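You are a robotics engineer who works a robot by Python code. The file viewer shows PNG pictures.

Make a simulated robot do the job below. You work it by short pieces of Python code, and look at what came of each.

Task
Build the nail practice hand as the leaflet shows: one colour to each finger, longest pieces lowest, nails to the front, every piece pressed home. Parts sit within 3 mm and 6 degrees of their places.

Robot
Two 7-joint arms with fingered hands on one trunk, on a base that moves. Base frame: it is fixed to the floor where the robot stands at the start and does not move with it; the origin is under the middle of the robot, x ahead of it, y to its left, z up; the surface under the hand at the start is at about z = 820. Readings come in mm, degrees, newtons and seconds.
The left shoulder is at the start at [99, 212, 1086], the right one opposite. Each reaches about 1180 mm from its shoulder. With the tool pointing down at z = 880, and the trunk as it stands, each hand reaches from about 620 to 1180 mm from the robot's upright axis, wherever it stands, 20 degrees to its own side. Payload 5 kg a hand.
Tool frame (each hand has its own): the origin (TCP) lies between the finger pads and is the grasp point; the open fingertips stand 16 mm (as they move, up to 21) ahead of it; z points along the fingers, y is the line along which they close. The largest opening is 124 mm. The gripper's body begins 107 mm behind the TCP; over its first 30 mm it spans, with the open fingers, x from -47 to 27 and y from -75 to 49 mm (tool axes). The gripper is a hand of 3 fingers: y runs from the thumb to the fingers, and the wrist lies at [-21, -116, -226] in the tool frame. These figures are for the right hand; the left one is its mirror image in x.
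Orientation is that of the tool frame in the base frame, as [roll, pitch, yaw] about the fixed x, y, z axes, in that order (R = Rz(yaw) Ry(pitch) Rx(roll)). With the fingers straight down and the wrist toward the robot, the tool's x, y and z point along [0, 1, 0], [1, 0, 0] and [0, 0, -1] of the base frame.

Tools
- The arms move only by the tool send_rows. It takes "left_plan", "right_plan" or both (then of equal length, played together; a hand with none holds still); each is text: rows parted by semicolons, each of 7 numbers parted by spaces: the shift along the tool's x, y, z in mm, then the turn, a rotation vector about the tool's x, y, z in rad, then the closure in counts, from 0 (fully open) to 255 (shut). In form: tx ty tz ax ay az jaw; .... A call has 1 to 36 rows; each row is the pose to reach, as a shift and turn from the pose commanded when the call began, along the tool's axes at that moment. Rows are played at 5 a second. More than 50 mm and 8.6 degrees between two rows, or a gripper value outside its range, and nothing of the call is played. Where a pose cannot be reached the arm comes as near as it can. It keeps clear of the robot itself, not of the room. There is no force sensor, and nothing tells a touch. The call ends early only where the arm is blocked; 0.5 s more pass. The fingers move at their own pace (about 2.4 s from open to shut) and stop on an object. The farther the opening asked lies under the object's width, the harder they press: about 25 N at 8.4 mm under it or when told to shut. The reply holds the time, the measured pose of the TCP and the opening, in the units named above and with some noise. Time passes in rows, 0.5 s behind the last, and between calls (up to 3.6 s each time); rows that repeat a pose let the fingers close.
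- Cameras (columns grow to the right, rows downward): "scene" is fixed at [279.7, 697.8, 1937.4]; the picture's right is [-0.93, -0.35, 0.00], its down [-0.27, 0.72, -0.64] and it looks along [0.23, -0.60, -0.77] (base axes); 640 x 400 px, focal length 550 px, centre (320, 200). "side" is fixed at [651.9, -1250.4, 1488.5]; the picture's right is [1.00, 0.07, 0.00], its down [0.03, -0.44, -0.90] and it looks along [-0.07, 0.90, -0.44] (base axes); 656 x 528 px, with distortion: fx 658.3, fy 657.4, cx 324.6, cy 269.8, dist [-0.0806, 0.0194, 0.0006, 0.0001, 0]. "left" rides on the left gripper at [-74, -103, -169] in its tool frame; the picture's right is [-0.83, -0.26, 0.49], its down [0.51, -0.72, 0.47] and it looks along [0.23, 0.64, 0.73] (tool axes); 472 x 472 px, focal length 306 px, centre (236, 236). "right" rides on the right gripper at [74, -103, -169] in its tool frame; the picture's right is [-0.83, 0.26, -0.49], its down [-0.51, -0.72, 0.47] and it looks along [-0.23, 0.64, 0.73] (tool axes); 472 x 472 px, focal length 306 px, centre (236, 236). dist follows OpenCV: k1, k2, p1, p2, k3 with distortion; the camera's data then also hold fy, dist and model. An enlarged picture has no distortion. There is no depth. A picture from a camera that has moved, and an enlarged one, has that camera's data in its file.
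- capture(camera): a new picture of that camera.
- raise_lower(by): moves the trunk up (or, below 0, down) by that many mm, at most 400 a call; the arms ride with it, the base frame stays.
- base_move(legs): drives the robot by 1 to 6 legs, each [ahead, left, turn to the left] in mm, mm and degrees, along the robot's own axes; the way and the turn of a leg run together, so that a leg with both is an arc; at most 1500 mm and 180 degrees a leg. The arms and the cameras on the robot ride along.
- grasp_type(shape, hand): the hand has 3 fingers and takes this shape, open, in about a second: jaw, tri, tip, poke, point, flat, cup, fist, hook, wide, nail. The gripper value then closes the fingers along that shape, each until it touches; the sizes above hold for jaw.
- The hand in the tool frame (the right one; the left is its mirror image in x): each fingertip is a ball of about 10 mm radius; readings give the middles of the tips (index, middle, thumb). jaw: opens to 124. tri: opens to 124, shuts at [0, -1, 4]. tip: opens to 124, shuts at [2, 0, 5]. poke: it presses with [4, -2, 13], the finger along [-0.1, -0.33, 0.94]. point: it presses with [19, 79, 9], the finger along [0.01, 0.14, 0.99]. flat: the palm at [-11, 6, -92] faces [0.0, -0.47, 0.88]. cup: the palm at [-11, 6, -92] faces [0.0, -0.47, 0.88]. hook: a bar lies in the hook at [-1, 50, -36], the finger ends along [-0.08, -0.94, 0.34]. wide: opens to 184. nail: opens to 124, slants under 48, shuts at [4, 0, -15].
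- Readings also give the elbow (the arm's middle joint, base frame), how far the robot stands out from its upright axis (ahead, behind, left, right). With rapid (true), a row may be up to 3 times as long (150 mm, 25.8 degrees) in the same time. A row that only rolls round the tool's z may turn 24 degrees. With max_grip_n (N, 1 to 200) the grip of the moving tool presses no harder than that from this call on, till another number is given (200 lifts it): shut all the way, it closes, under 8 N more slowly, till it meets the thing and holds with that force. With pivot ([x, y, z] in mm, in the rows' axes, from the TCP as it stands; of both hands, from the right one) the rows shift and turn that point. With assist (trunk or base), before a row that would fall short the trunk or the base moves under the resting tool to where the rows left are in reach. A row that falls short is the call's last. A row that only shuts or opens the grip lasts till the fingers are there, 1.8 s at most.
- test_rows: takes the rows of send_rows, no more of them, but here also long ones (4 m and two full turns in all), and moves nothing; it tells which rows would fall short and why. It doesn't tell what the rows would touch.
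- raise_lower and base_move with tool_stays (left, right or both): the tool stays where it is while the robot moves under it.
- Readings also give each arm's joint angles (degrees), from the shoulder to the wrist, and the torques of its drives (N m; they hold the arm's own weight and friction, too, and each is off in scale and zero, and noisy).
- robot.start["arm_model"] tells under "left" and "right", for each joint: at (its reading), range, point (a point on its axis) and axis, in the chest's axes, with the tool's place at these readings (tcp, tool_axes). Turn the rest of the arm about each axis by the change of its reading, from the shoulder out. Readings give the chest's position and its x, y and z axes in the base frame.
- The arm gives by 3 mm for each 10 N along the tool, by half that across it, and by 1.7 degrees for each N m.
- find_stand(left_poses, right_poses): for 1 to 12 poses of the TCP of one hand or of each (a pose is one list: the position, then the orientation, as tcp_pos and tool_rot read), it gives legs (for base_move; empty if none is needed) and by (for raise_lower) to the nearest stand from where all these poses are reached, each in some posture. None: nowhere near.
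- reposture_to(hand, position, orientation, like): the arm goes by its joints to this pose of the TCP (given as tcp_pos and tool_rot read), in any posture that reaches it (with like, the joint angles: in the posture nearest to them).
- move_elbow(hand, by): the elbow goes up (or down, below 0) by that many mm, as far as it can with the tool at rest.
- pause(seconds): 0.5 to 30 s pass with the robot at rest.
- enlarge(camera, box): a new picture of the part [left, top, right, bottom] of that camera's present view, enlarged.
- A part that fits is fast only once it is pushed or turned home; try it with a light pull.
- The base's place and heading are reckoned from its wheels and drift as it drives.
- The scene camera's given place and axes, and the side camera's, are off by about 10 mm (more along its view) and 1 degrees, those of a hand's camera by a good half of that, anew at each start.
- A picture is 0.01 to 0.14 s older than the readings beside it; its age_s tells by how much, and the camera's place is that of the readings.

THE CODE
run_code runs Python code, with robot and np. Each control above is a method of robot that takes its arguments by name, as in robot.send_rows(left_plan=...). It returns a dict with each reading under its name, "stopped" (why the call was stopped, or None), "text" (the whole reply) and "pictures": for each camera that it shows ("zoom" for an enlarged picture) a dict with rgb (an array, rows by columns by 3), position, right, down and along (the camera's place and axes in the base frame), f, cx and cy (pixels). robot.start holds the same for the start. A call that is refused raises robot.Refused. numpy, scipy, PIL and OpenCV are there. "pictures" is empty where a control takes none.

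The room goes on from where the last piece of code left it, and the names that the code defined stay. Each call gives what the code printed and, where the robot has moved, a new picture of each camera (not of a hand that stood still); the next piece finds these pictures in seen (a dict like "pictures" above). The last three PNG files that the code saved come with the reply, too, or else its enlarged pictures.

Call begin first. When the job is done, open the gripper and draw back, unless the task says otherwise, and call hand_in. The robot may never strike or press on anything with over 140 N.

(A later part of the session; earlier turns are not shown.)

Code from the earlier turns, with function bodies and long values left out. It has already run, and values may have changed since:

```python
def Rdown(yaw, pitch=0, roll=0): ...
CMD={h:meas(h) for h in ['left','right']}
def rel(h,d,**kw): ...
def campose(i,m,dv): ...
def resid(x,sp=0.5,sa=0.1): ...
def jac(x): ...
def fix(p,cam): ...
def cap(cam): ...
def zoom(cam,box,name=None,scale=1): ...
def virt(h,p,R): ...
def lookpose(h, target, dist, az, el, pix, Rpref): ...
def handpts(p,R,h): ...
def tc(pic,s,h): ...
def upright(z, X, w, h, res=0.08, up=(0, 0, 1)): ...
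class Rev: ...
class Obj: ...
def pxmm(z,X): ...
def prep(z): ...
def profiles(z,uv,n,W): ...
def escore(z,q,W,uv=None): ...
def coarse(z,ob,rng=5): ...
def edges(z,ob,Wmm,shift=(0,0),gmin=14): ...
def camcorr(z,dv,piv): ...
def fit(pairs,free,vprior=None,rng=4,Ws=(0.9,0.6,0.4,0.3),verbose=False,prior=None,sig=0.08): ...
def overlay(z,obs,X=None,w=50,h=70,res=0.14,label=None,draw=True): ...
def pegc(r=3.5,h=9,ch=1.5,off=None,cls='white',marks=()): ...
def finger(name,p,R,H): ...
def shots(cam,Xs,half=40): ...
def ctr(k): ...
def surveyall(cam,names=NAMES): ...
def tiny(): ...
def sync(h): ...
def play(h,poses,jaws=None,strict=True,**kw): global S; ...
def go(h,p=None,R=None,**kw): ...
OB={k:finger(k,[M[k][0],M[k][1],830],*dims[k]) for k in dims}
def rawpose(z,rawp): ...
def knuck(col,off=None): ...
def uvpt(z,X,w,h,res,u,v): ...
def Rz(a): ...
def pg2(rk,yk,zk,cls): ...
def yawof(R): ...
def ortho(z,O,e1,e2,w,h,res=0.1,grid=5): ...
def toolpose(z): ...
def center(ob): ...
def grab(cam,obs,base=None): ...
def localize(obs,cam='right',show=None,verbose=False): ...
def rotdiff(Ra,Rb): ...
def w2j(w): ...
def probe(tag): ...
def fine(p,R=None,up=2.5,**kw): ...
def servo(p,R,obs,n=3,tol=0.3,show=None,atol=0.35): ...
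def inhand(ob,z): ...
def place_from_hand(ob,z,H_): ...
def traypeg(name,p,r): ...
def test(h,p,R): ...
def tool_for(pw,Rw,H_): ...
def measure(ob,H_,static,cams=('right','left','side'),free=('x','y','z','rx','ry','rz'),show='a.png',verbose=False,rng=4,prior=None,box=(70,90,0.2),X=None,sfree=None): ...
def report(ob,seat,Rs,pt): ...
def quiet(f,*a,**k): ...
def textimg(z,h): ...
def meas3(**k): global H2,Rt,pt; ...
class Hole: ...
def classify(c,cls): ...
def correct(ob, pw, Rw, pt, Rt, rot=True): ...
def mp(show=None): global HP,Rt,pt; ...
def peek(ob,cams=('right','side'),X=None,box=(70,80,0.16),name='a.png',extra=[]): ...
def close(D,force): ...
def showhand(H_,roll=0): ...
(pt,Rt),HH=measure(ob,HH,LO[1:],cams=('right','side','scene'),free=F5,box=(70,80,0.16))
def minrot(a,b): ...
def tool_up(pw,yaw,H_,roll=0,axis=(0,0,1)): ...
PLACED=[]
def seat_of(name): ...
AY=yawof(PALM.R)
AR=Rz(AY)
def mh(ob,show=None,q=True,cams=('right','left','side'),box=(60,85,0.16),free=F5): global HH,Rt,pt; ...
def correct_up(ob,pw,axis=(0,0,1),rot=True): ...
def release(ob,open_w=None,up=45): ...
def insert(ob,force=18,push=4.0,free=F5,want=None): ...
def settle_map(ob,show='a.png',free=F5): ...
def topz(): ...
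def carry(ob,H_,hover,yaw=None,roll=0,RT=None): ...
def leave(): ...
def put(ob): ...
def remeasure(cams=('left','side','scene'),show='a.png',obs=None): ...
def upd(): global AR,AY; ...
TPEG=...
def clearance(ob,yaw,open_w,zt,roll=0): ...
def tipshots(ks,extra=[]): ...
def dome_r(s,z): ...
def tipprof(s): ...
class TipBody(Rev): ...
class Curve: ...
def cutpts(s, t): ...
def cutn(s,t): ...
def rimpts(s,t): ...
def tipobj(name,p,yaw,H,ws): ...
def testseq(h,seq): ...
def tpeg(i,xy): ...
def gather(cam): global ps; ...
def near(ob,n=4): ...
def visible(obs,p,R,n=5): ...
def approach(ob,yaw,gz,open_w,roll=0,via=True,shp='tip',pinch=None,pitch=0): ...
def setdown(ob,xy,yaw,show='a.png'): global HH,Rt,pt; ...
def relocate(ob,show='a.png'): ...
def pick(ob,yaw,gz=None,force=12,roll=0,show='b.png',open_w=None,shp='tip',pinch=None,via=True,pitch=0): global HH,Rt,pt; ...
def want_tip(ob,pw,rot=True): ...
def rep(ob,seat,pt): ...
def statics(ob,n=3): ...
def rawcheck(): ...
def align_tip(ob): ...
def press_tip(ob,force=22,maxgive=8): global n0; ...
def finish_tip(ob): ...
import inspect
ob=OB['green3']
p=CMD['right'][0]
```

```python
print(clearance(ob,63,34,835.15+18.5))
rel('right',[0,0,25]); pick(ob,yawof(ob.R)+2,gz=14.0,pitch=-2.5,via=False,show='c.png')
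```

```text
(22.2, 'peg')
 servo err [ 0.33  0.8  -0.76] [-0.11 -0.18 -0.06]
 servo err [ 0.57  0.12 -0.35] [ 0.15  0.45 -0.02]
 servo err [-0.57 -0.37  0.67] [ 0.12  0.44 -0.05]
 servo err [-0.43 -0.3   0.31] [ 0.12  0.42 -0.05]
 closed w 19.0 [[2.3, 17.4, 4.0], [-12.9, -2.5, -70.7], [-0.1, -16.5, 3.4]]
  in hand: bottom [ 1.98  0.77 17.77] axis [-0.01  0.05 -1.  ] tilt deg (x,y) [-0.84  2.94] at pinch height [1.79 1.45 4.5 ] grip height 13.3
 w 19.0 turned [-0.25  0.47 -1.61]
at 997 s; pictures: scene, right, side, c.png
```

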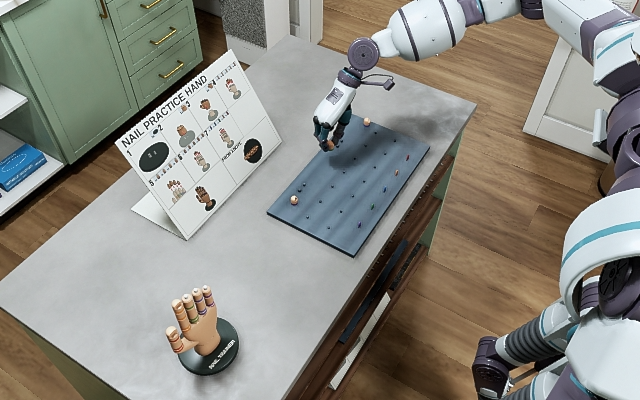

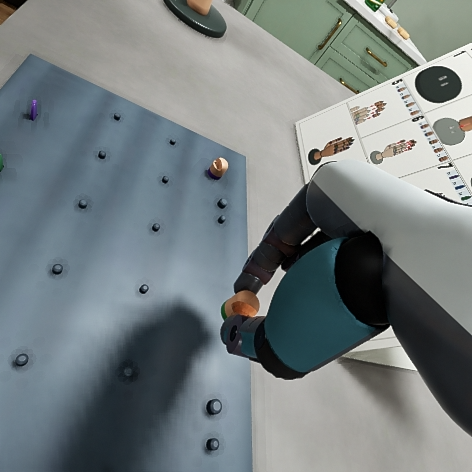

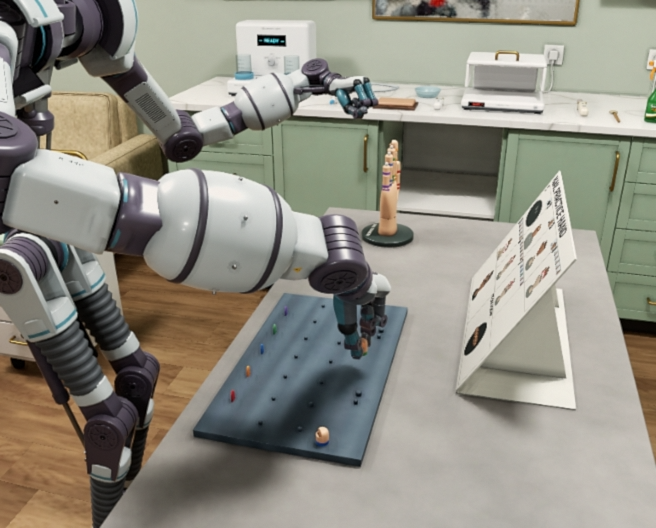

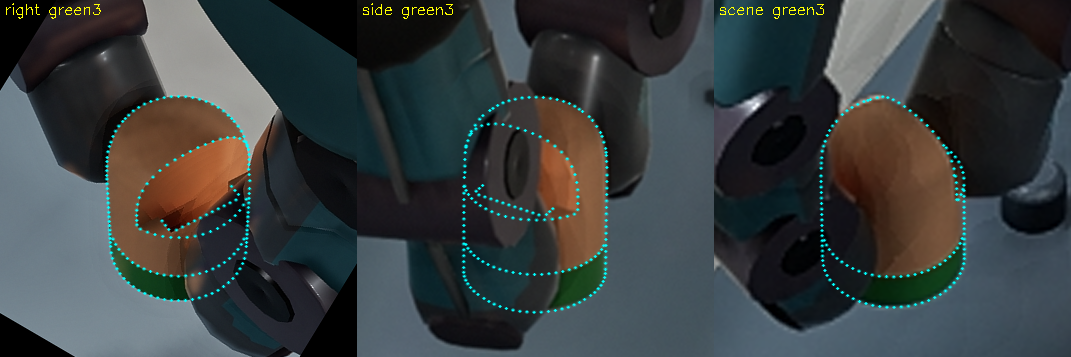

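```python
quiet(remeasure,show=None); upd(); seat,_=seat_of(ob.name); print(seat,AY)
carry(ob,HH,20,RT=tool_for(seat+AR@[1.5,0,20],AR,HH)); align_tip(ob)
```

```text
[ 695.32  285.14 1047.39] -14.938747925759927
  n ri:palm 80/104 ri:base 161/183 ri:green2 104/105 ri:orange3 205/210 ri:blue2 53/55 ri:green3 139/142 le:green3 86/93 le:palm 164/182 le:base 153/166 le:green2 115/122 le:orange3 184/202 le:blue2 107/115 si:green3 71/129 si:palm 78/93 si:base 163/261 si:green2 77/116 si:orange3 52/93 si:blue2 99/130
  sd [0.07 0.08 0.04 0.23 0.21 0.36]
  part-seat [ 0.93  0.15 18.44] tilt [-1.   -0.28] yaw -1.2 tool true-cmd [-0.99  0.29 -0.91] w 18.1
  in hand: bottom [ 2.08  1.16 18.32] axis [-0.02  0.04 -1.  ] tilt deg (x,y) [-0.9   2.01] at pinch height [1.86 1.65 4.5 ] grip height 13.8
  part-seat [ 0.13 -0.67 14.93] tilt [-0.02  0.28] yaw -0.4 tool true-cmd [-1.02 -0.29  0.03] w 18.1
  part-seat [-0.44  0.23  9.98] tilt [-0.09  0.36] yaw -0.3 tool true-cmd [-1.35  0.01 -0.38] w 18.1
at 1010 s; pictures: scene, right, side, b.png
```

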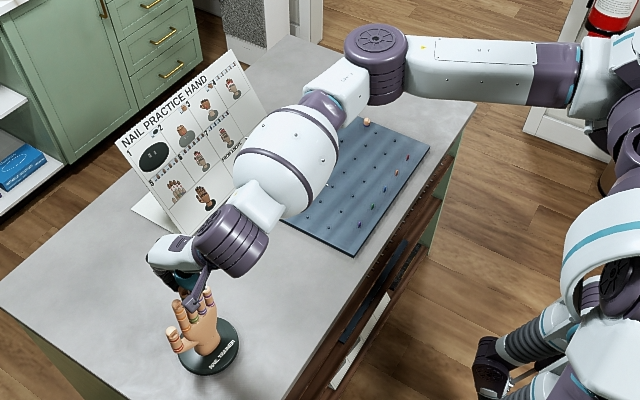

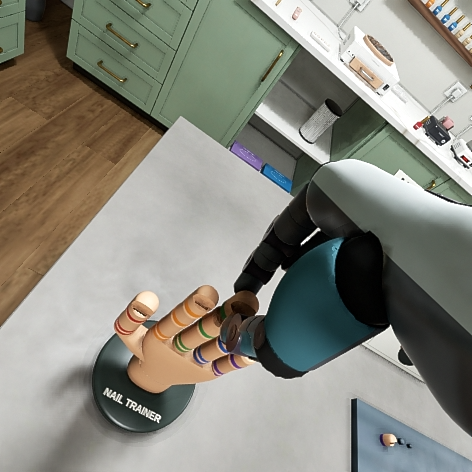

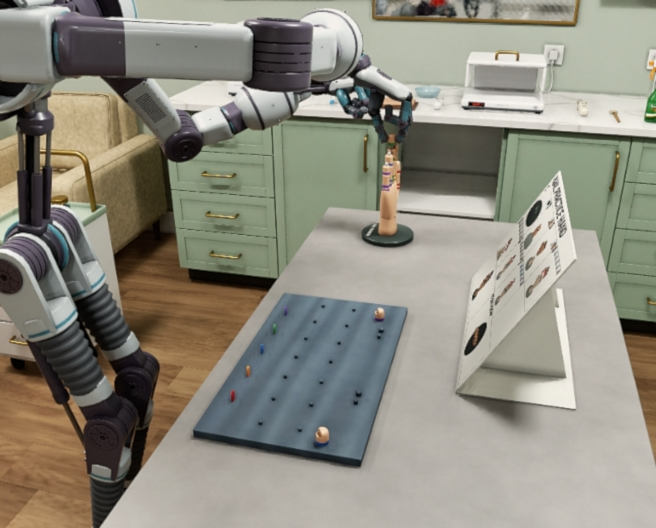

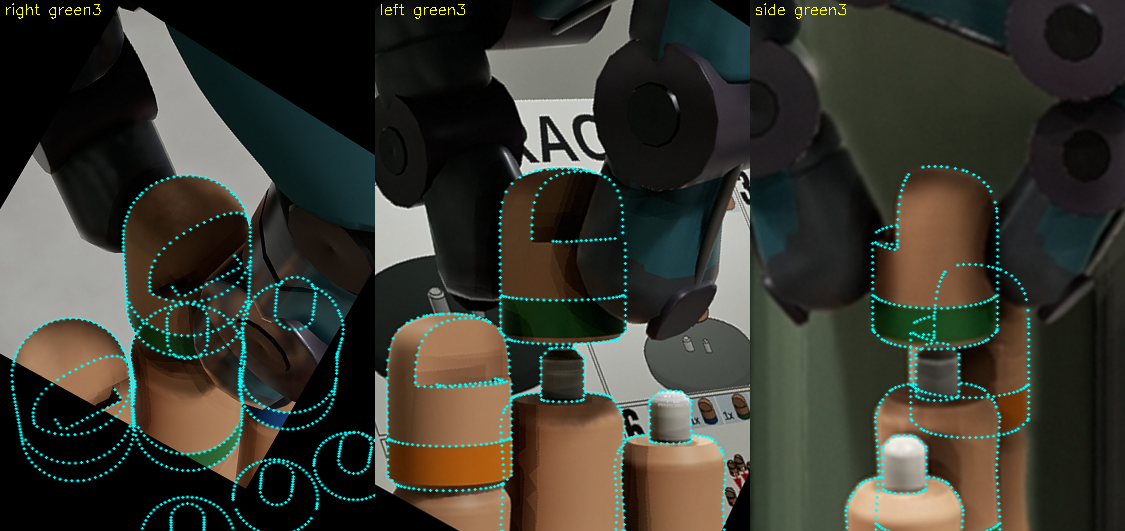

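```python
press_tip(ob)
```

```text
part-seat [ 0.04 -0.09  6.8 ] tilt [1.86 0.39] yaw 2.1 tool true-cmd [-1.22  0.02  0.46] w 18.2
      3 N slip 0.5
  part-seat [ 0.01 -0.07  6.06] tilt [1.69 0.1 ] yaw 1.6 tool true-cmd [-1.04 -0.27  1.67] w 17.9
      7 N slip 0.9
  part-seat [ 0.05 -0.1   4.83] tilt [ 1.84 -0.68] yaw 1.7 tool true-cmd [-1.   -0.55  2.59] w 18.0
      10 N slip 1.2
  part-seat [ 0.02 -0.12  3.94] tilt [ 1.83 -0.52] yaw 1.1 tool true-cmd [-1.05 -0.66  3.97] w 18.1
      14 N slip 1.3
  part-seat [-0.05 -0.15  1.17] tilt [ 1.6  -0.22] yaw 1.0 tool true-cmd [-1.14 -0.62  3.78] w 18.1
      14 N slip 1.1
  part-seat [-0.05 -0.08 -0.03] tilt [ 0.73 -0.11] yaw -0.8 tool true-cmd [-1.21 -0.99  4.09] w 18.3
      15 N slip 1.2
  part-seat [-0.02 -0.09 -0.06] tilt [ 0.53 -0.29] yaw -1.2 tool true-cmd [-1.23 -1.1   5.26] w 18.7
      19 N slip 1.5
  part-seat [ 0.27 -0.05 -0.02] tilt [-0.34 -0.17] yaw -1.8 tool true-cmd [-1.49 -0.44 -0.32] w 16.7
  part-seat [ 0.26  0.02 -0.02] tilt [-0.35 -0.34] yaw -1.9 tool true-cmd [-1.6  -0.35 -1.46] w 16.4
  pulled about 3.6 N, part rose to -0.02
at 1021 s; pictures: scene, right, side, b.png
```

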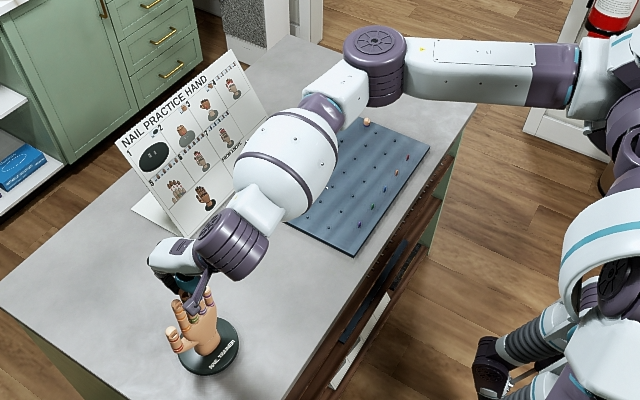

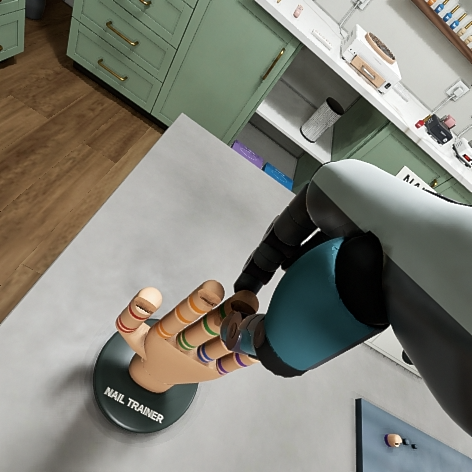

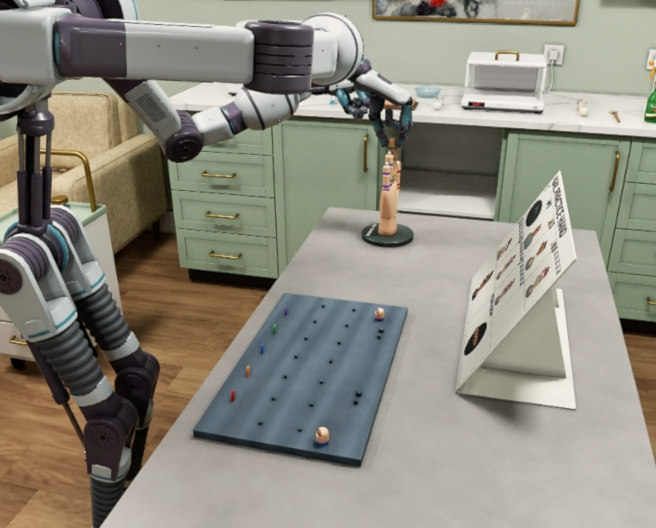

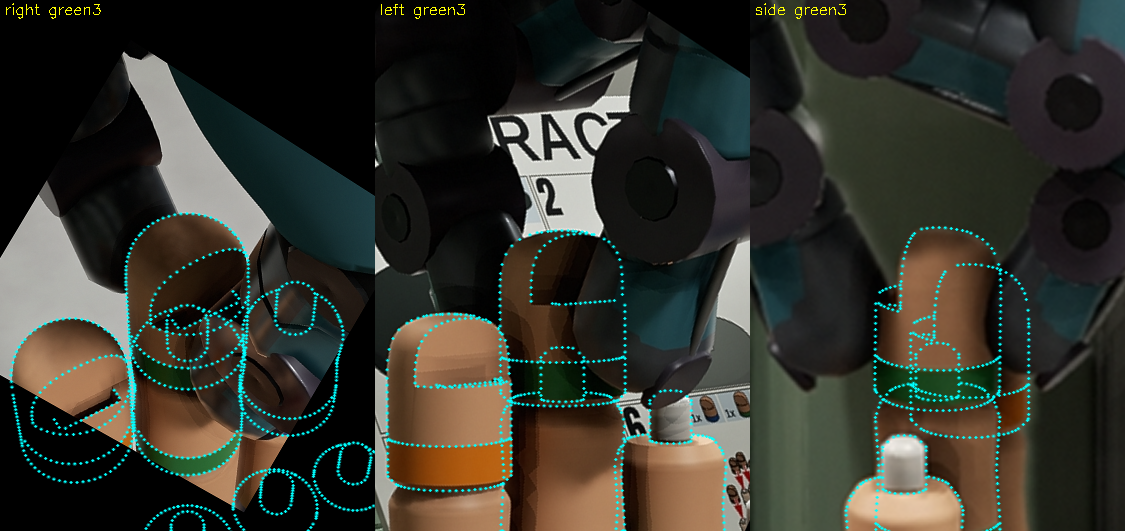

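```python
finish_tip(ob); leave()
ob=OB['blue3']; print(ob.p,yawof(ob.R),clearance(ob,yawof(ob.R)+2,2*ob.sh['R']+14,835.15+18.5),clearance(ob,yawof(ob.R)+2,2*ob.sh['R']+9,835.15+18.5))
```

```text
placed green3 part-seat [ 0.06 -0.06 -0.06] tilt [ 0.09 -0.17] [('le', 138), ('si', 118), ('ri', 181)] side cam shift [ 0.26 -1.15  0.23]
rot [ 0.18  0.05 -1.83]
[ 587.   -515.68  835.3 ] 23.98844769735441 (20.1, 'peg') (19.9, 'peg')
at 1029 s; pictures: scene, right, side, a.png
```

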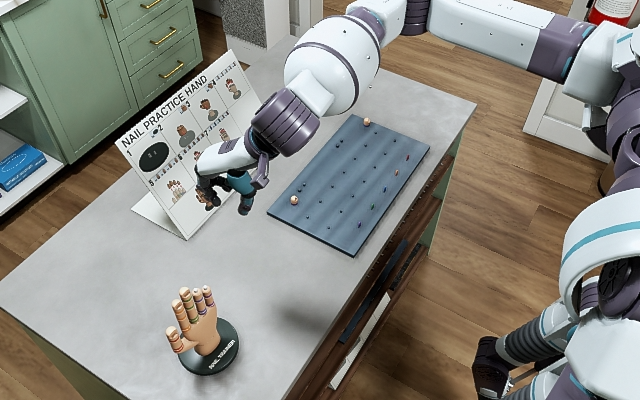

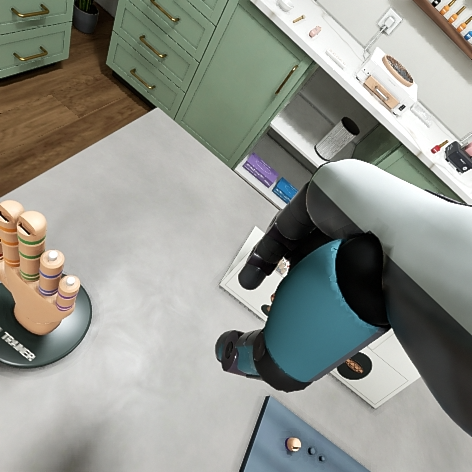

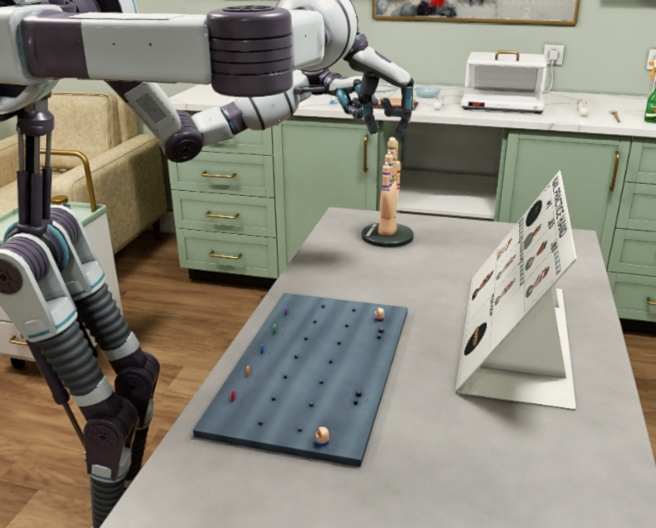

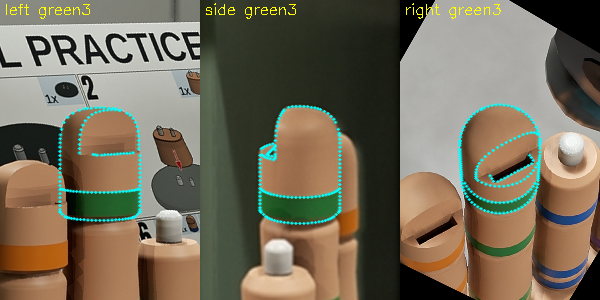

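```python
pick(ob,yawof(ob.R)+2,gz=14.0,pitch=-2.5,show='c.png')
```

```text
servo err [ 0.74  0.07 -1.22] [ 0.16  0.04 -0.02]
 servo err [ 0.2   0.09 -0.36] [ 0.17  0.06 -0.01]
 closed w 17.3 [[2.5, 16.4, 4.6], [-12.4, -3.1, -70.7], [0.0, -17.5, 3.3]]
  in hand: bottom [ 2.21  0.68 18.65] axis [-0.01  0.02 -1.  ] tilt deg (x,y) [-0.77  1.4 ] at pinch height [2.02 1.03 4.5 ] grip height 14.2
 w 16.8 turned [ 1.47 -0.5  -5.4 ]
at 1048 s; pictures: scene, right, side, c.png
```

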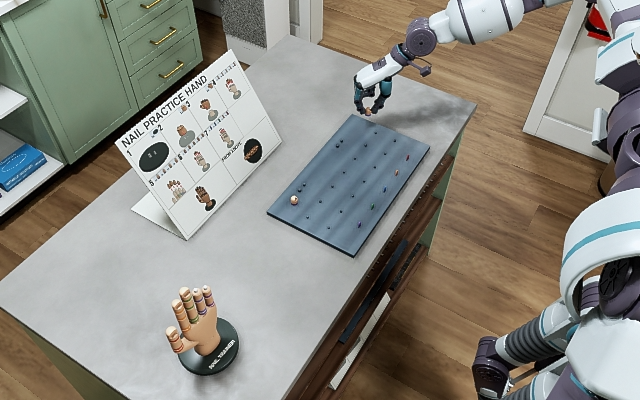

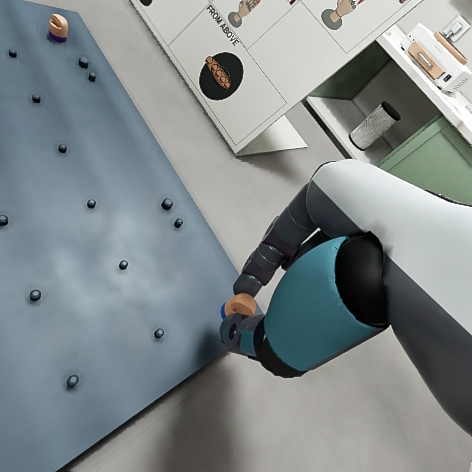

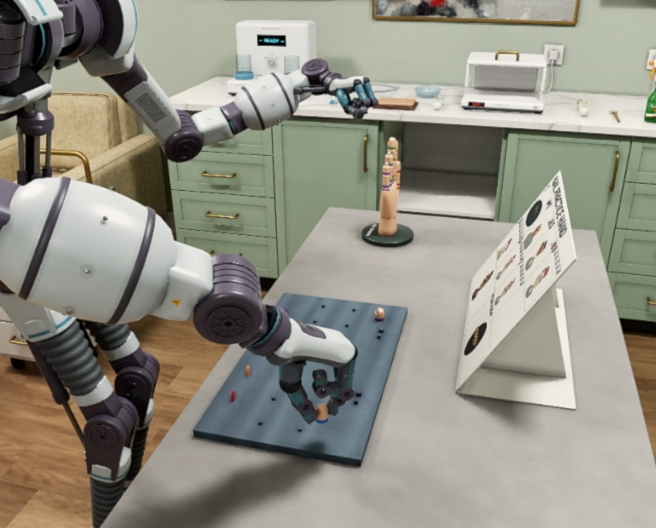

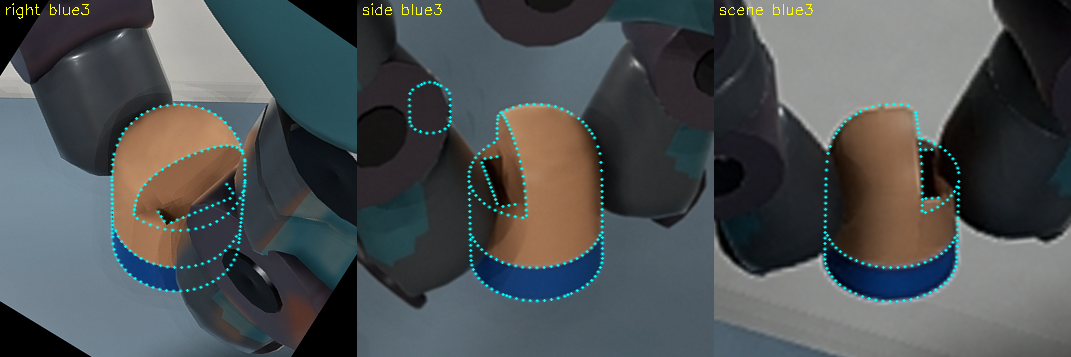

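```python
quiet(remeasure,show=None); upd(); seat,_=seat_of(ob.name); print(seat,AY)
carry(ob,HH,20,RT=tool_for(seat+AR@[1.5,-1,20],AR,HH)); align_tip(ob)
```

```text
[ 689.45  262.98 1038.46] -14.947376033692464
  n ri:palm 72/113 ri:base 148/172 ri:blue2 136/137 ri:green2 101/106 ri:green3 202/205 ri:blue3 114/117 le:blue3 52/61 le:palm 162/183 le:base 154/164 le:blue2 98/105 le:green2 63/68 le:green3 125/143 si:blue3 84/112 si:palm 71/93 si:base 158/261 si:blue2 89/130 si:green2 35/57 si:green3 27/69
  sd [0.07 0.08 0.04 0.28 0.23 0.4 ]
  part-seat [-0.44 -1.49 19.64] tilt [ 0.46 -0.28] yaw 1.7 tool true-cmd [-2.    0.33 -0.13] w 16.5
  in hand: bottom [ 1.86  0.82 18.91] axis [-0.02  0.03 -1.  ] tilt deg (x,y) [-0.97  1.62] at pinch height [1.62 1.23 4.5 ] grip height 14.4
  part-seat [-0.56 -0.28 14.52] tilt [0.1 0.4] yaw -0.3 tool true-cmd [-2.68  0.27  0.35] w 16.4
  part-seat [ 0.7  -0.55  9.7 ] tilt [0.49 0.64] yaw 0.1 tool true-cmd [-2.1  -0.33 -0.05] w 16.4
  part-seat [-0.08  0.17 10.49] tilt [-0.24 -0.66] yaw -0.3 tool true-cmd [-2.18 -0.37 -0.01] w 16.4
at 1063 s; pictures: scene, right, side, b.png
```

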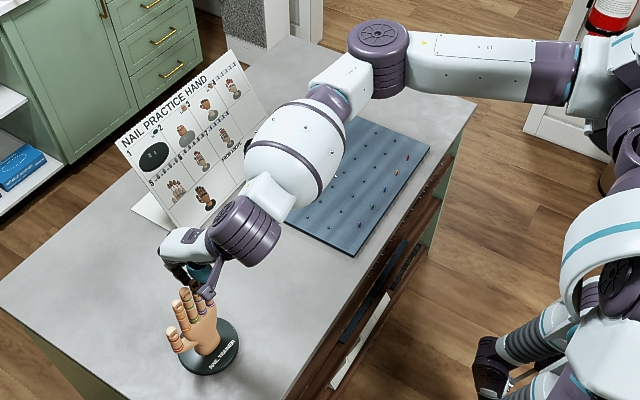

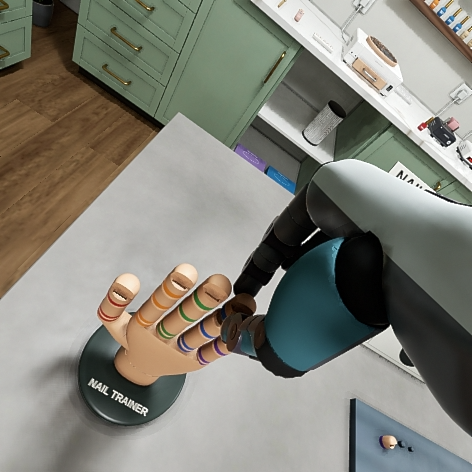

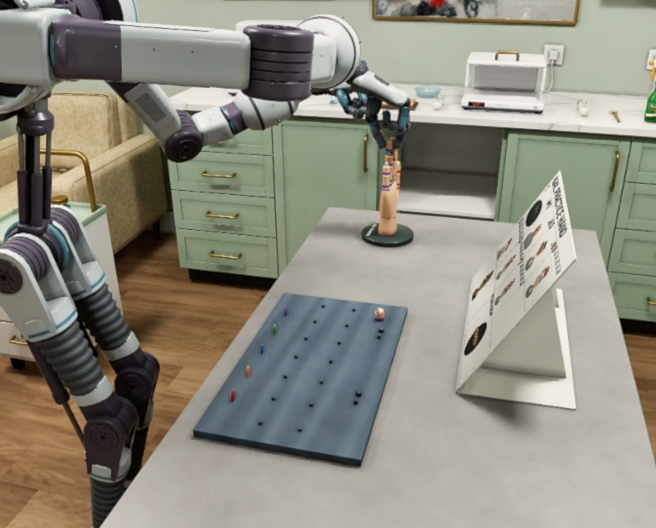

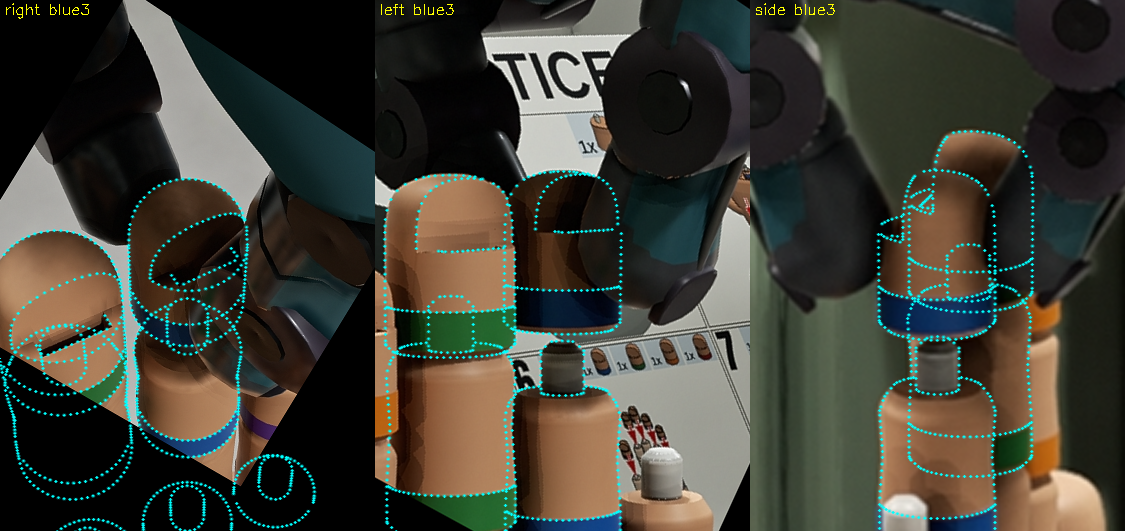

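```python
press_tip(ob)
```

```text
part-seat [-0.11  0.01  6.77] tilt [ 0.13 -0.22] yaw -0.3 tool true-cmd [-2.17 -0.36  0.9 ] w 16.4
      3 N slip 0.4
  part-seat [-0.14  0.12  5.78] tilt [3.7  0.97] yaw 3.3 tool true-cmd [-2.38 -0.58  2.07] w 15.6
      7 N slip 0.6
  part-seat [-0.17  0.09  4.62] tilt [3.23 1.91] yaw -0.5 tool true-cmd [-2.13  0.36  3.01] w 15.5
      10 N slip 0.9
  part-seat [-0.24  0.02  4.06] tilt [3.36 1.87] yaw -0.8 tool true-cmd [-2.16  0.27  4.68] w 15.5
      16 N slip 1.1
  part-seat [-0.37 -0.05  0.52] tilt [3.17 1.84] yaw -1.1 tool true-cmd [-2.33  0.24  3.68] w 15.5
      12 N slip 0.9
  part-seat [-0.3  -0.01  0.28] tilt [3.09 1.63] yaw -1.0 tool true-cmd [-2.31  0.24  4.92] w 15.5
      16 N slip 1.0
  part-seat [-0.29  0.04  0.11] tilt [2.92 1.25] yaw -1.2 tool true-cmd [-2.29  0.15  5.98] w 15.5
      20 N slip 1.3
  part-seat [-0.36 -0.08  0.12] tilt [2.01 0.95] yaw -1.3 tool true-cmd [-1.81 -0.33 -0.36] w 14.7
  part-seat [-0.13 -0.06  0.17] tilt [1.17 0.21] yaw -1.7 tool true-cmd [-1.79 -0.6  -1.37] w 14.6
  pulled about 4.5 N, part rose to 0.17
at 1073 s; pictures: scene, right, side, b.png
```

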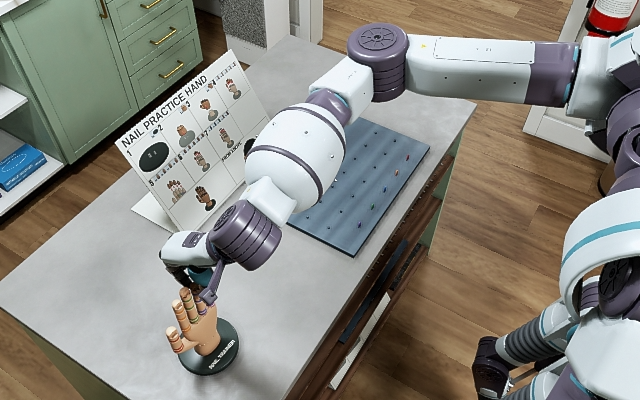

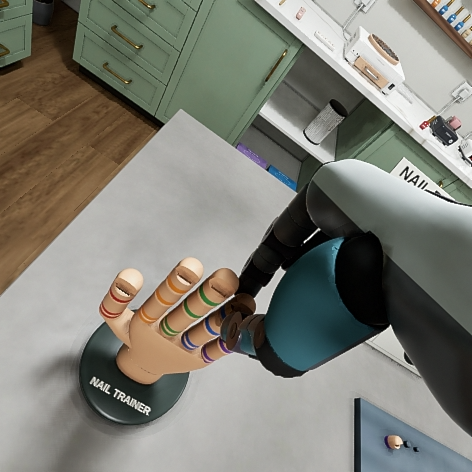

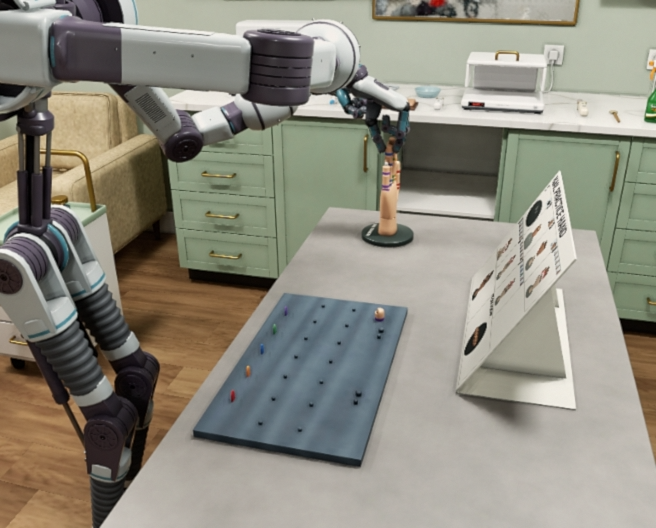

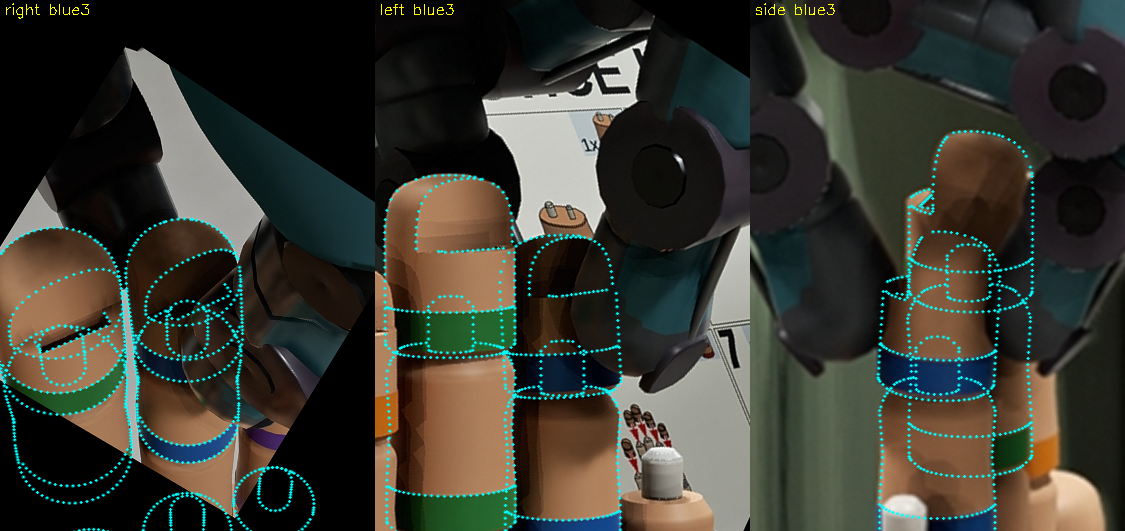

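```python
finish_tip(ob)
o_=OB['purple3']; print(o_.p,yawof(o_.R),clearance(o_,yawof(o_.R)+2,2*o_.sh['R']+14,835.15+18.5))
```

```text
placed blue3 part-seat [-0.12 -0.05  0.1 ] tilt [1.51 0.34] [('le', 96), ('si', 80), ('ri', 183)] side cam shift [ 0.3  -1.39  0.35]
rot [ 0.05  1.55 -1.2 ]
[ 670.73 -158.95  835.06] 12.244758037421061 (29.1, 'peg')
at 1079 s; pictures: scene, right, side, a.png
```

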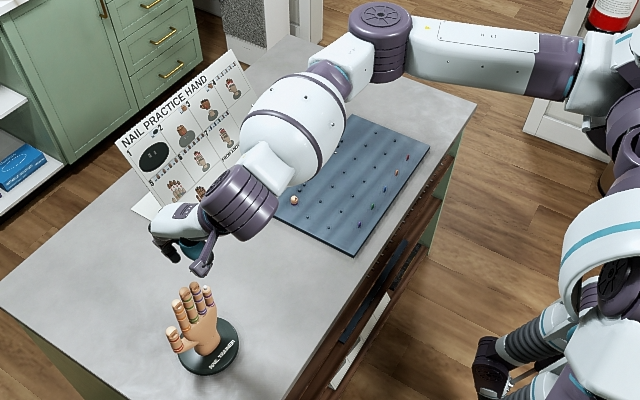

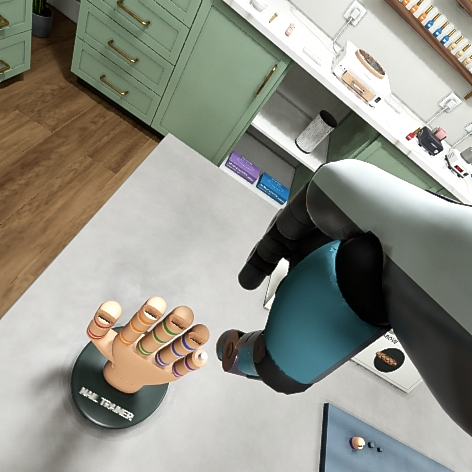

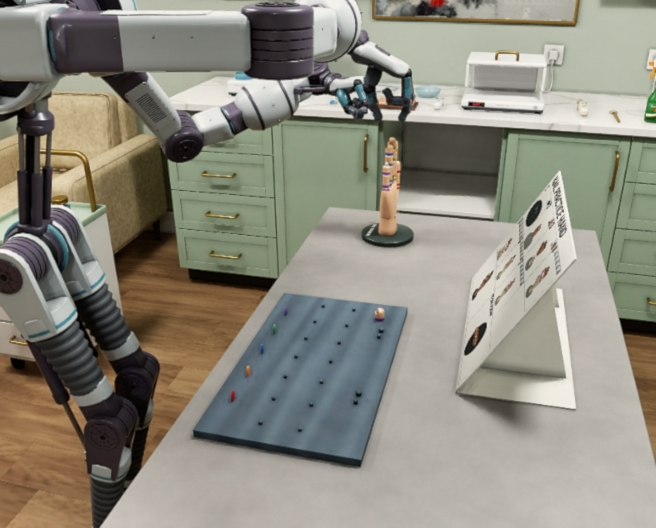

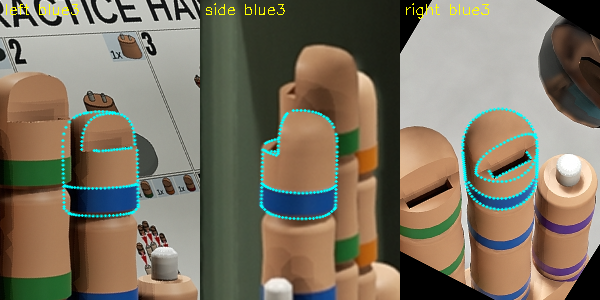

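```python
leave(); ob=OB['purple3']
pick(ob,yawof(ob.R)+3,gz=13.5,pitch=-2.0,show='c.png')
```

```text
servo err [ 1.35  0.92 -0.65] [-0.31 -0.03 -0.15]
 servo err [-0.2   0.05 -0.44] [ 0.2   0.18 -0.13]
 closed w 16.1 [[2.7, 15.6, 4.8], [-12.9, -3.2, -71.3], [-0.7, -16.4, 2.9]]
  in hand: bottom [ 2.03 -0.87 18.84] axis [-0.01  0.06 -1.  ] tilt deg (x,y) [-0.61  3.48] at pinch height [1.88 0.01 4.5 ] grip height 14.4
 w 16.1 turned [-0.12  1.43 -0.65]
at 1098 s; pictures: scene, right, side, c.png
```

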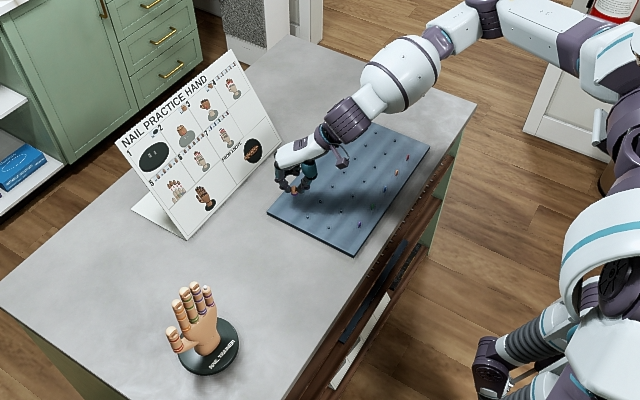

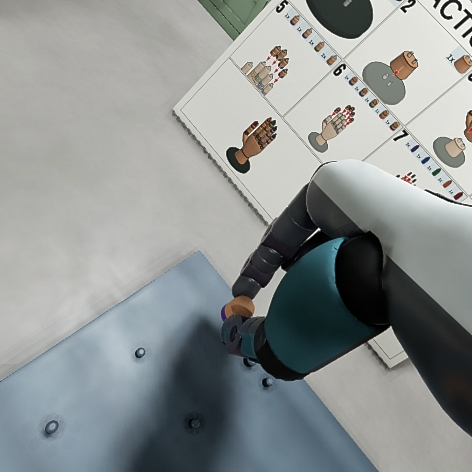

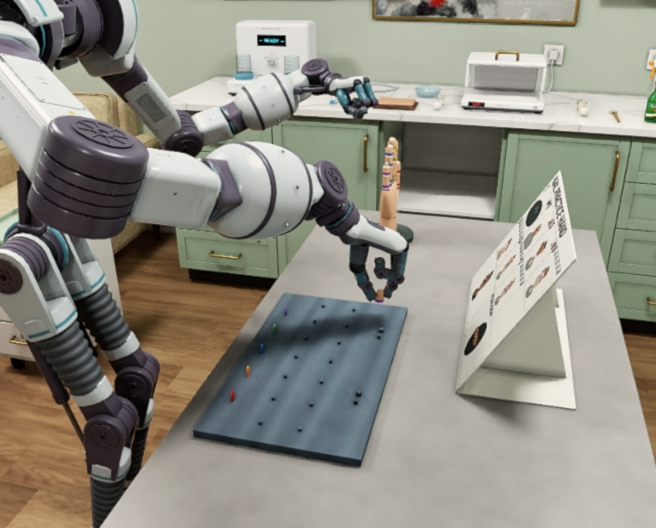

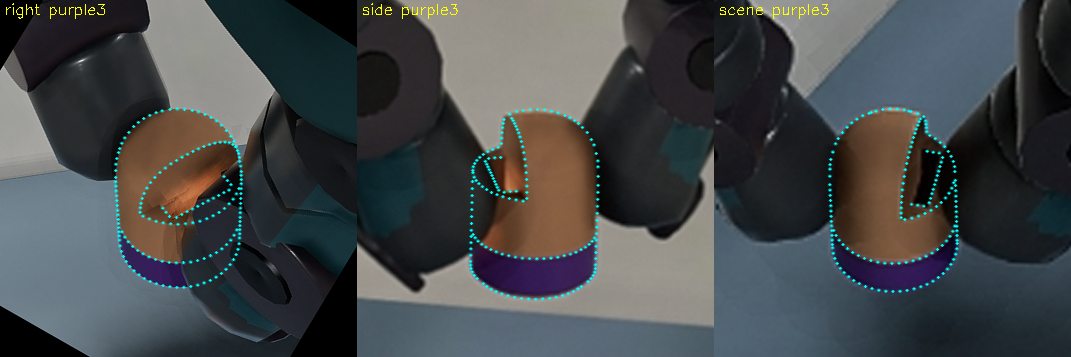

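```python
quiet(remeasure,show=None); upd(); seat,_=seat_of(ob.name); print(seat,AY,[ (o_.name,o_.p[2]+o_.sh['H']) for o_ in PLACED if o_.name[-1]=='3'])
carry(ob,HH,20,RT=tool_for(seat+AR@[2,-1,20],AR,HH)); align_tip(ob)
```

```text
[ 683.82  241.82 1018.25] -14.960315212070318 [('red3', np.float64(1001.0241787245537)), ('orange3', np.float64(1062.1678058491882)), ('green3', np.float64(1074.1553437420253)), ('blue3', np.float64(1063.32299532983))]
  n ri:palm 97/112 ri:base 172/178 ri:purple2 107/109 ri:blue2 105/109 ri:blue1 104/104 ri:purple3 115/118 le:purple3 49/54 le:palm 160/183 le:base 153/164 le:purple2 93/102 le:blue2 60/67 le:blue1 82/88 si:purple3 82/127 si:palm 77/95 si:base 110/260 si:purple2 116/167 si:blue2 29/64 si:blue1 30/45
  sd [0.08 0.09 0.04 0.3  0.25 0.47]
  part-seat [ 0.46 -0.48 19.84] tilt [-0.92  0.16] yaw -2.2 tool true-cmd [-1.7   0.61 -0.01] w 14.5
  in hand: bottom [ 2.25 -0.51 19.01] axis [-0.01  0.05 -1.  ] tilt deg (x,y) [-0.41  2.67] at pinch height [2.15 0.17 4.5 ] grip height 14.5
  part-seat [-0.26 -0.16 13.75] tilt [ 0.08 -0.17] yaw -0.4 tool true-cmd [-2.    0.47 -0.27] w 14.5
  part-seat [ 0.03  0.08 10.11] tilt [ 0.15 -0.01] yaw -0.0 tool true-cmd [-1.94  0.57 -0.44] w 14.5
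at 1109 s; pictures: scene, right, side, b.png
```

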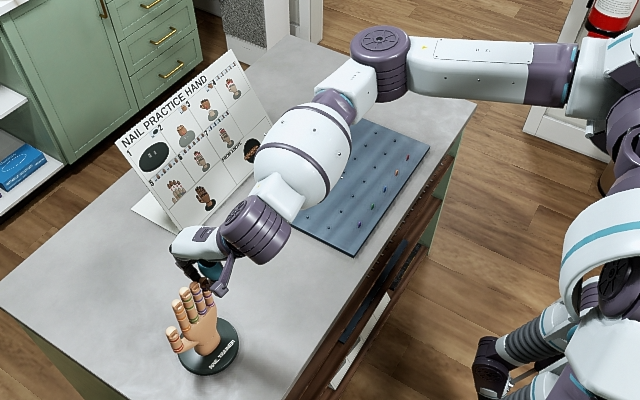

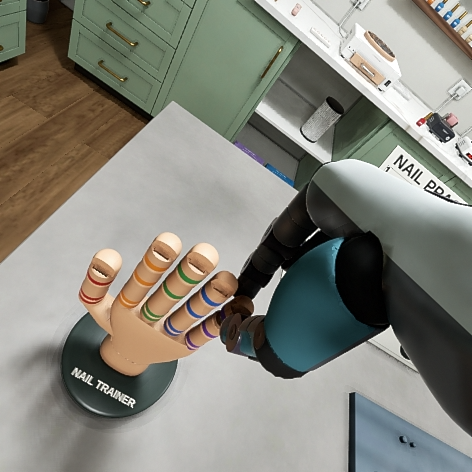

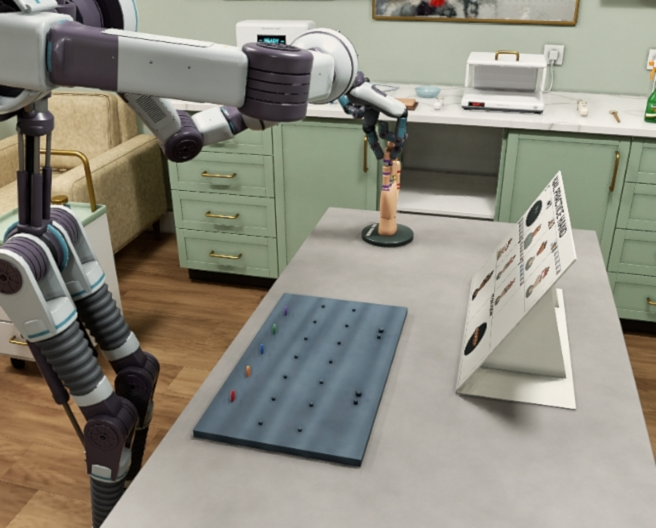

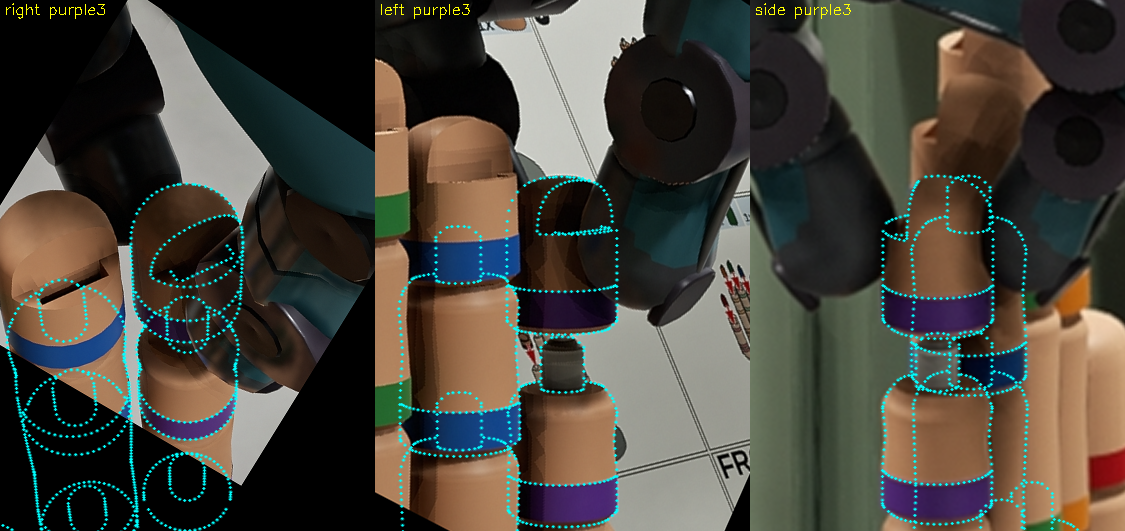

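```python
press_tip(ob)
```

```text
part-seat [-0.07  0.1   6.75] tilt [0.33 0.29] yaw 0.1 tool true-cmd [-1.95  0.7   0.44] w 14.4
      3 N slip 0.4
  part-seat [-0.05  0.06  5.55] tilt [1.44 0.55] yaw 0.1 tool true-cmd [-1.81  1.09  1.49] w 12.2
      6 N slip 0.5
  part-seat [ 0.   -0.02  4.74] tilt [1.55 0.18] yaw -0.9 tool true-cmd [-1.77  0.87  2.95] w 12.2
      11 N slip 0.6
  part-seat [0.04 0.07 3.69] tilt [1.44 0.36] yaw -0.7 tool true-cmd [-1.68  1.    4.  ] w 12.2
      15 N slip 1.0
  part-seat [-0.1  -0.05 -0.09] tilt [1.95 0.18] yaw -0.1 tool true-cmd [-1.84  0.85  2.9 ] w 12.2
      11 N slip 0.7
  part-seat [-0.12  0.02 -0.17] tilt [1.87 0.11] yaw -0.2 tool true-cmd [-1.81  0.91  4.09] w 12.2
      15 N slip 0.9
  part-seat [ 0.09  0.06 -0.04] tilt [ 0.62 -0.02] yaw 0.4 tool true-cmd [-2.05  1.02 -0.43] w 11.3
  part-seat [0.14 0.13 0.04] tilt [ 0.28 -0.28] yaw 0.6 tool true-cmd [-2.22  1.02 -1.5 ] w 11.2
  pulled about 3.5 N, part rose to 0.04
at 1119 s; pictures: scene, right, side, b.png
```

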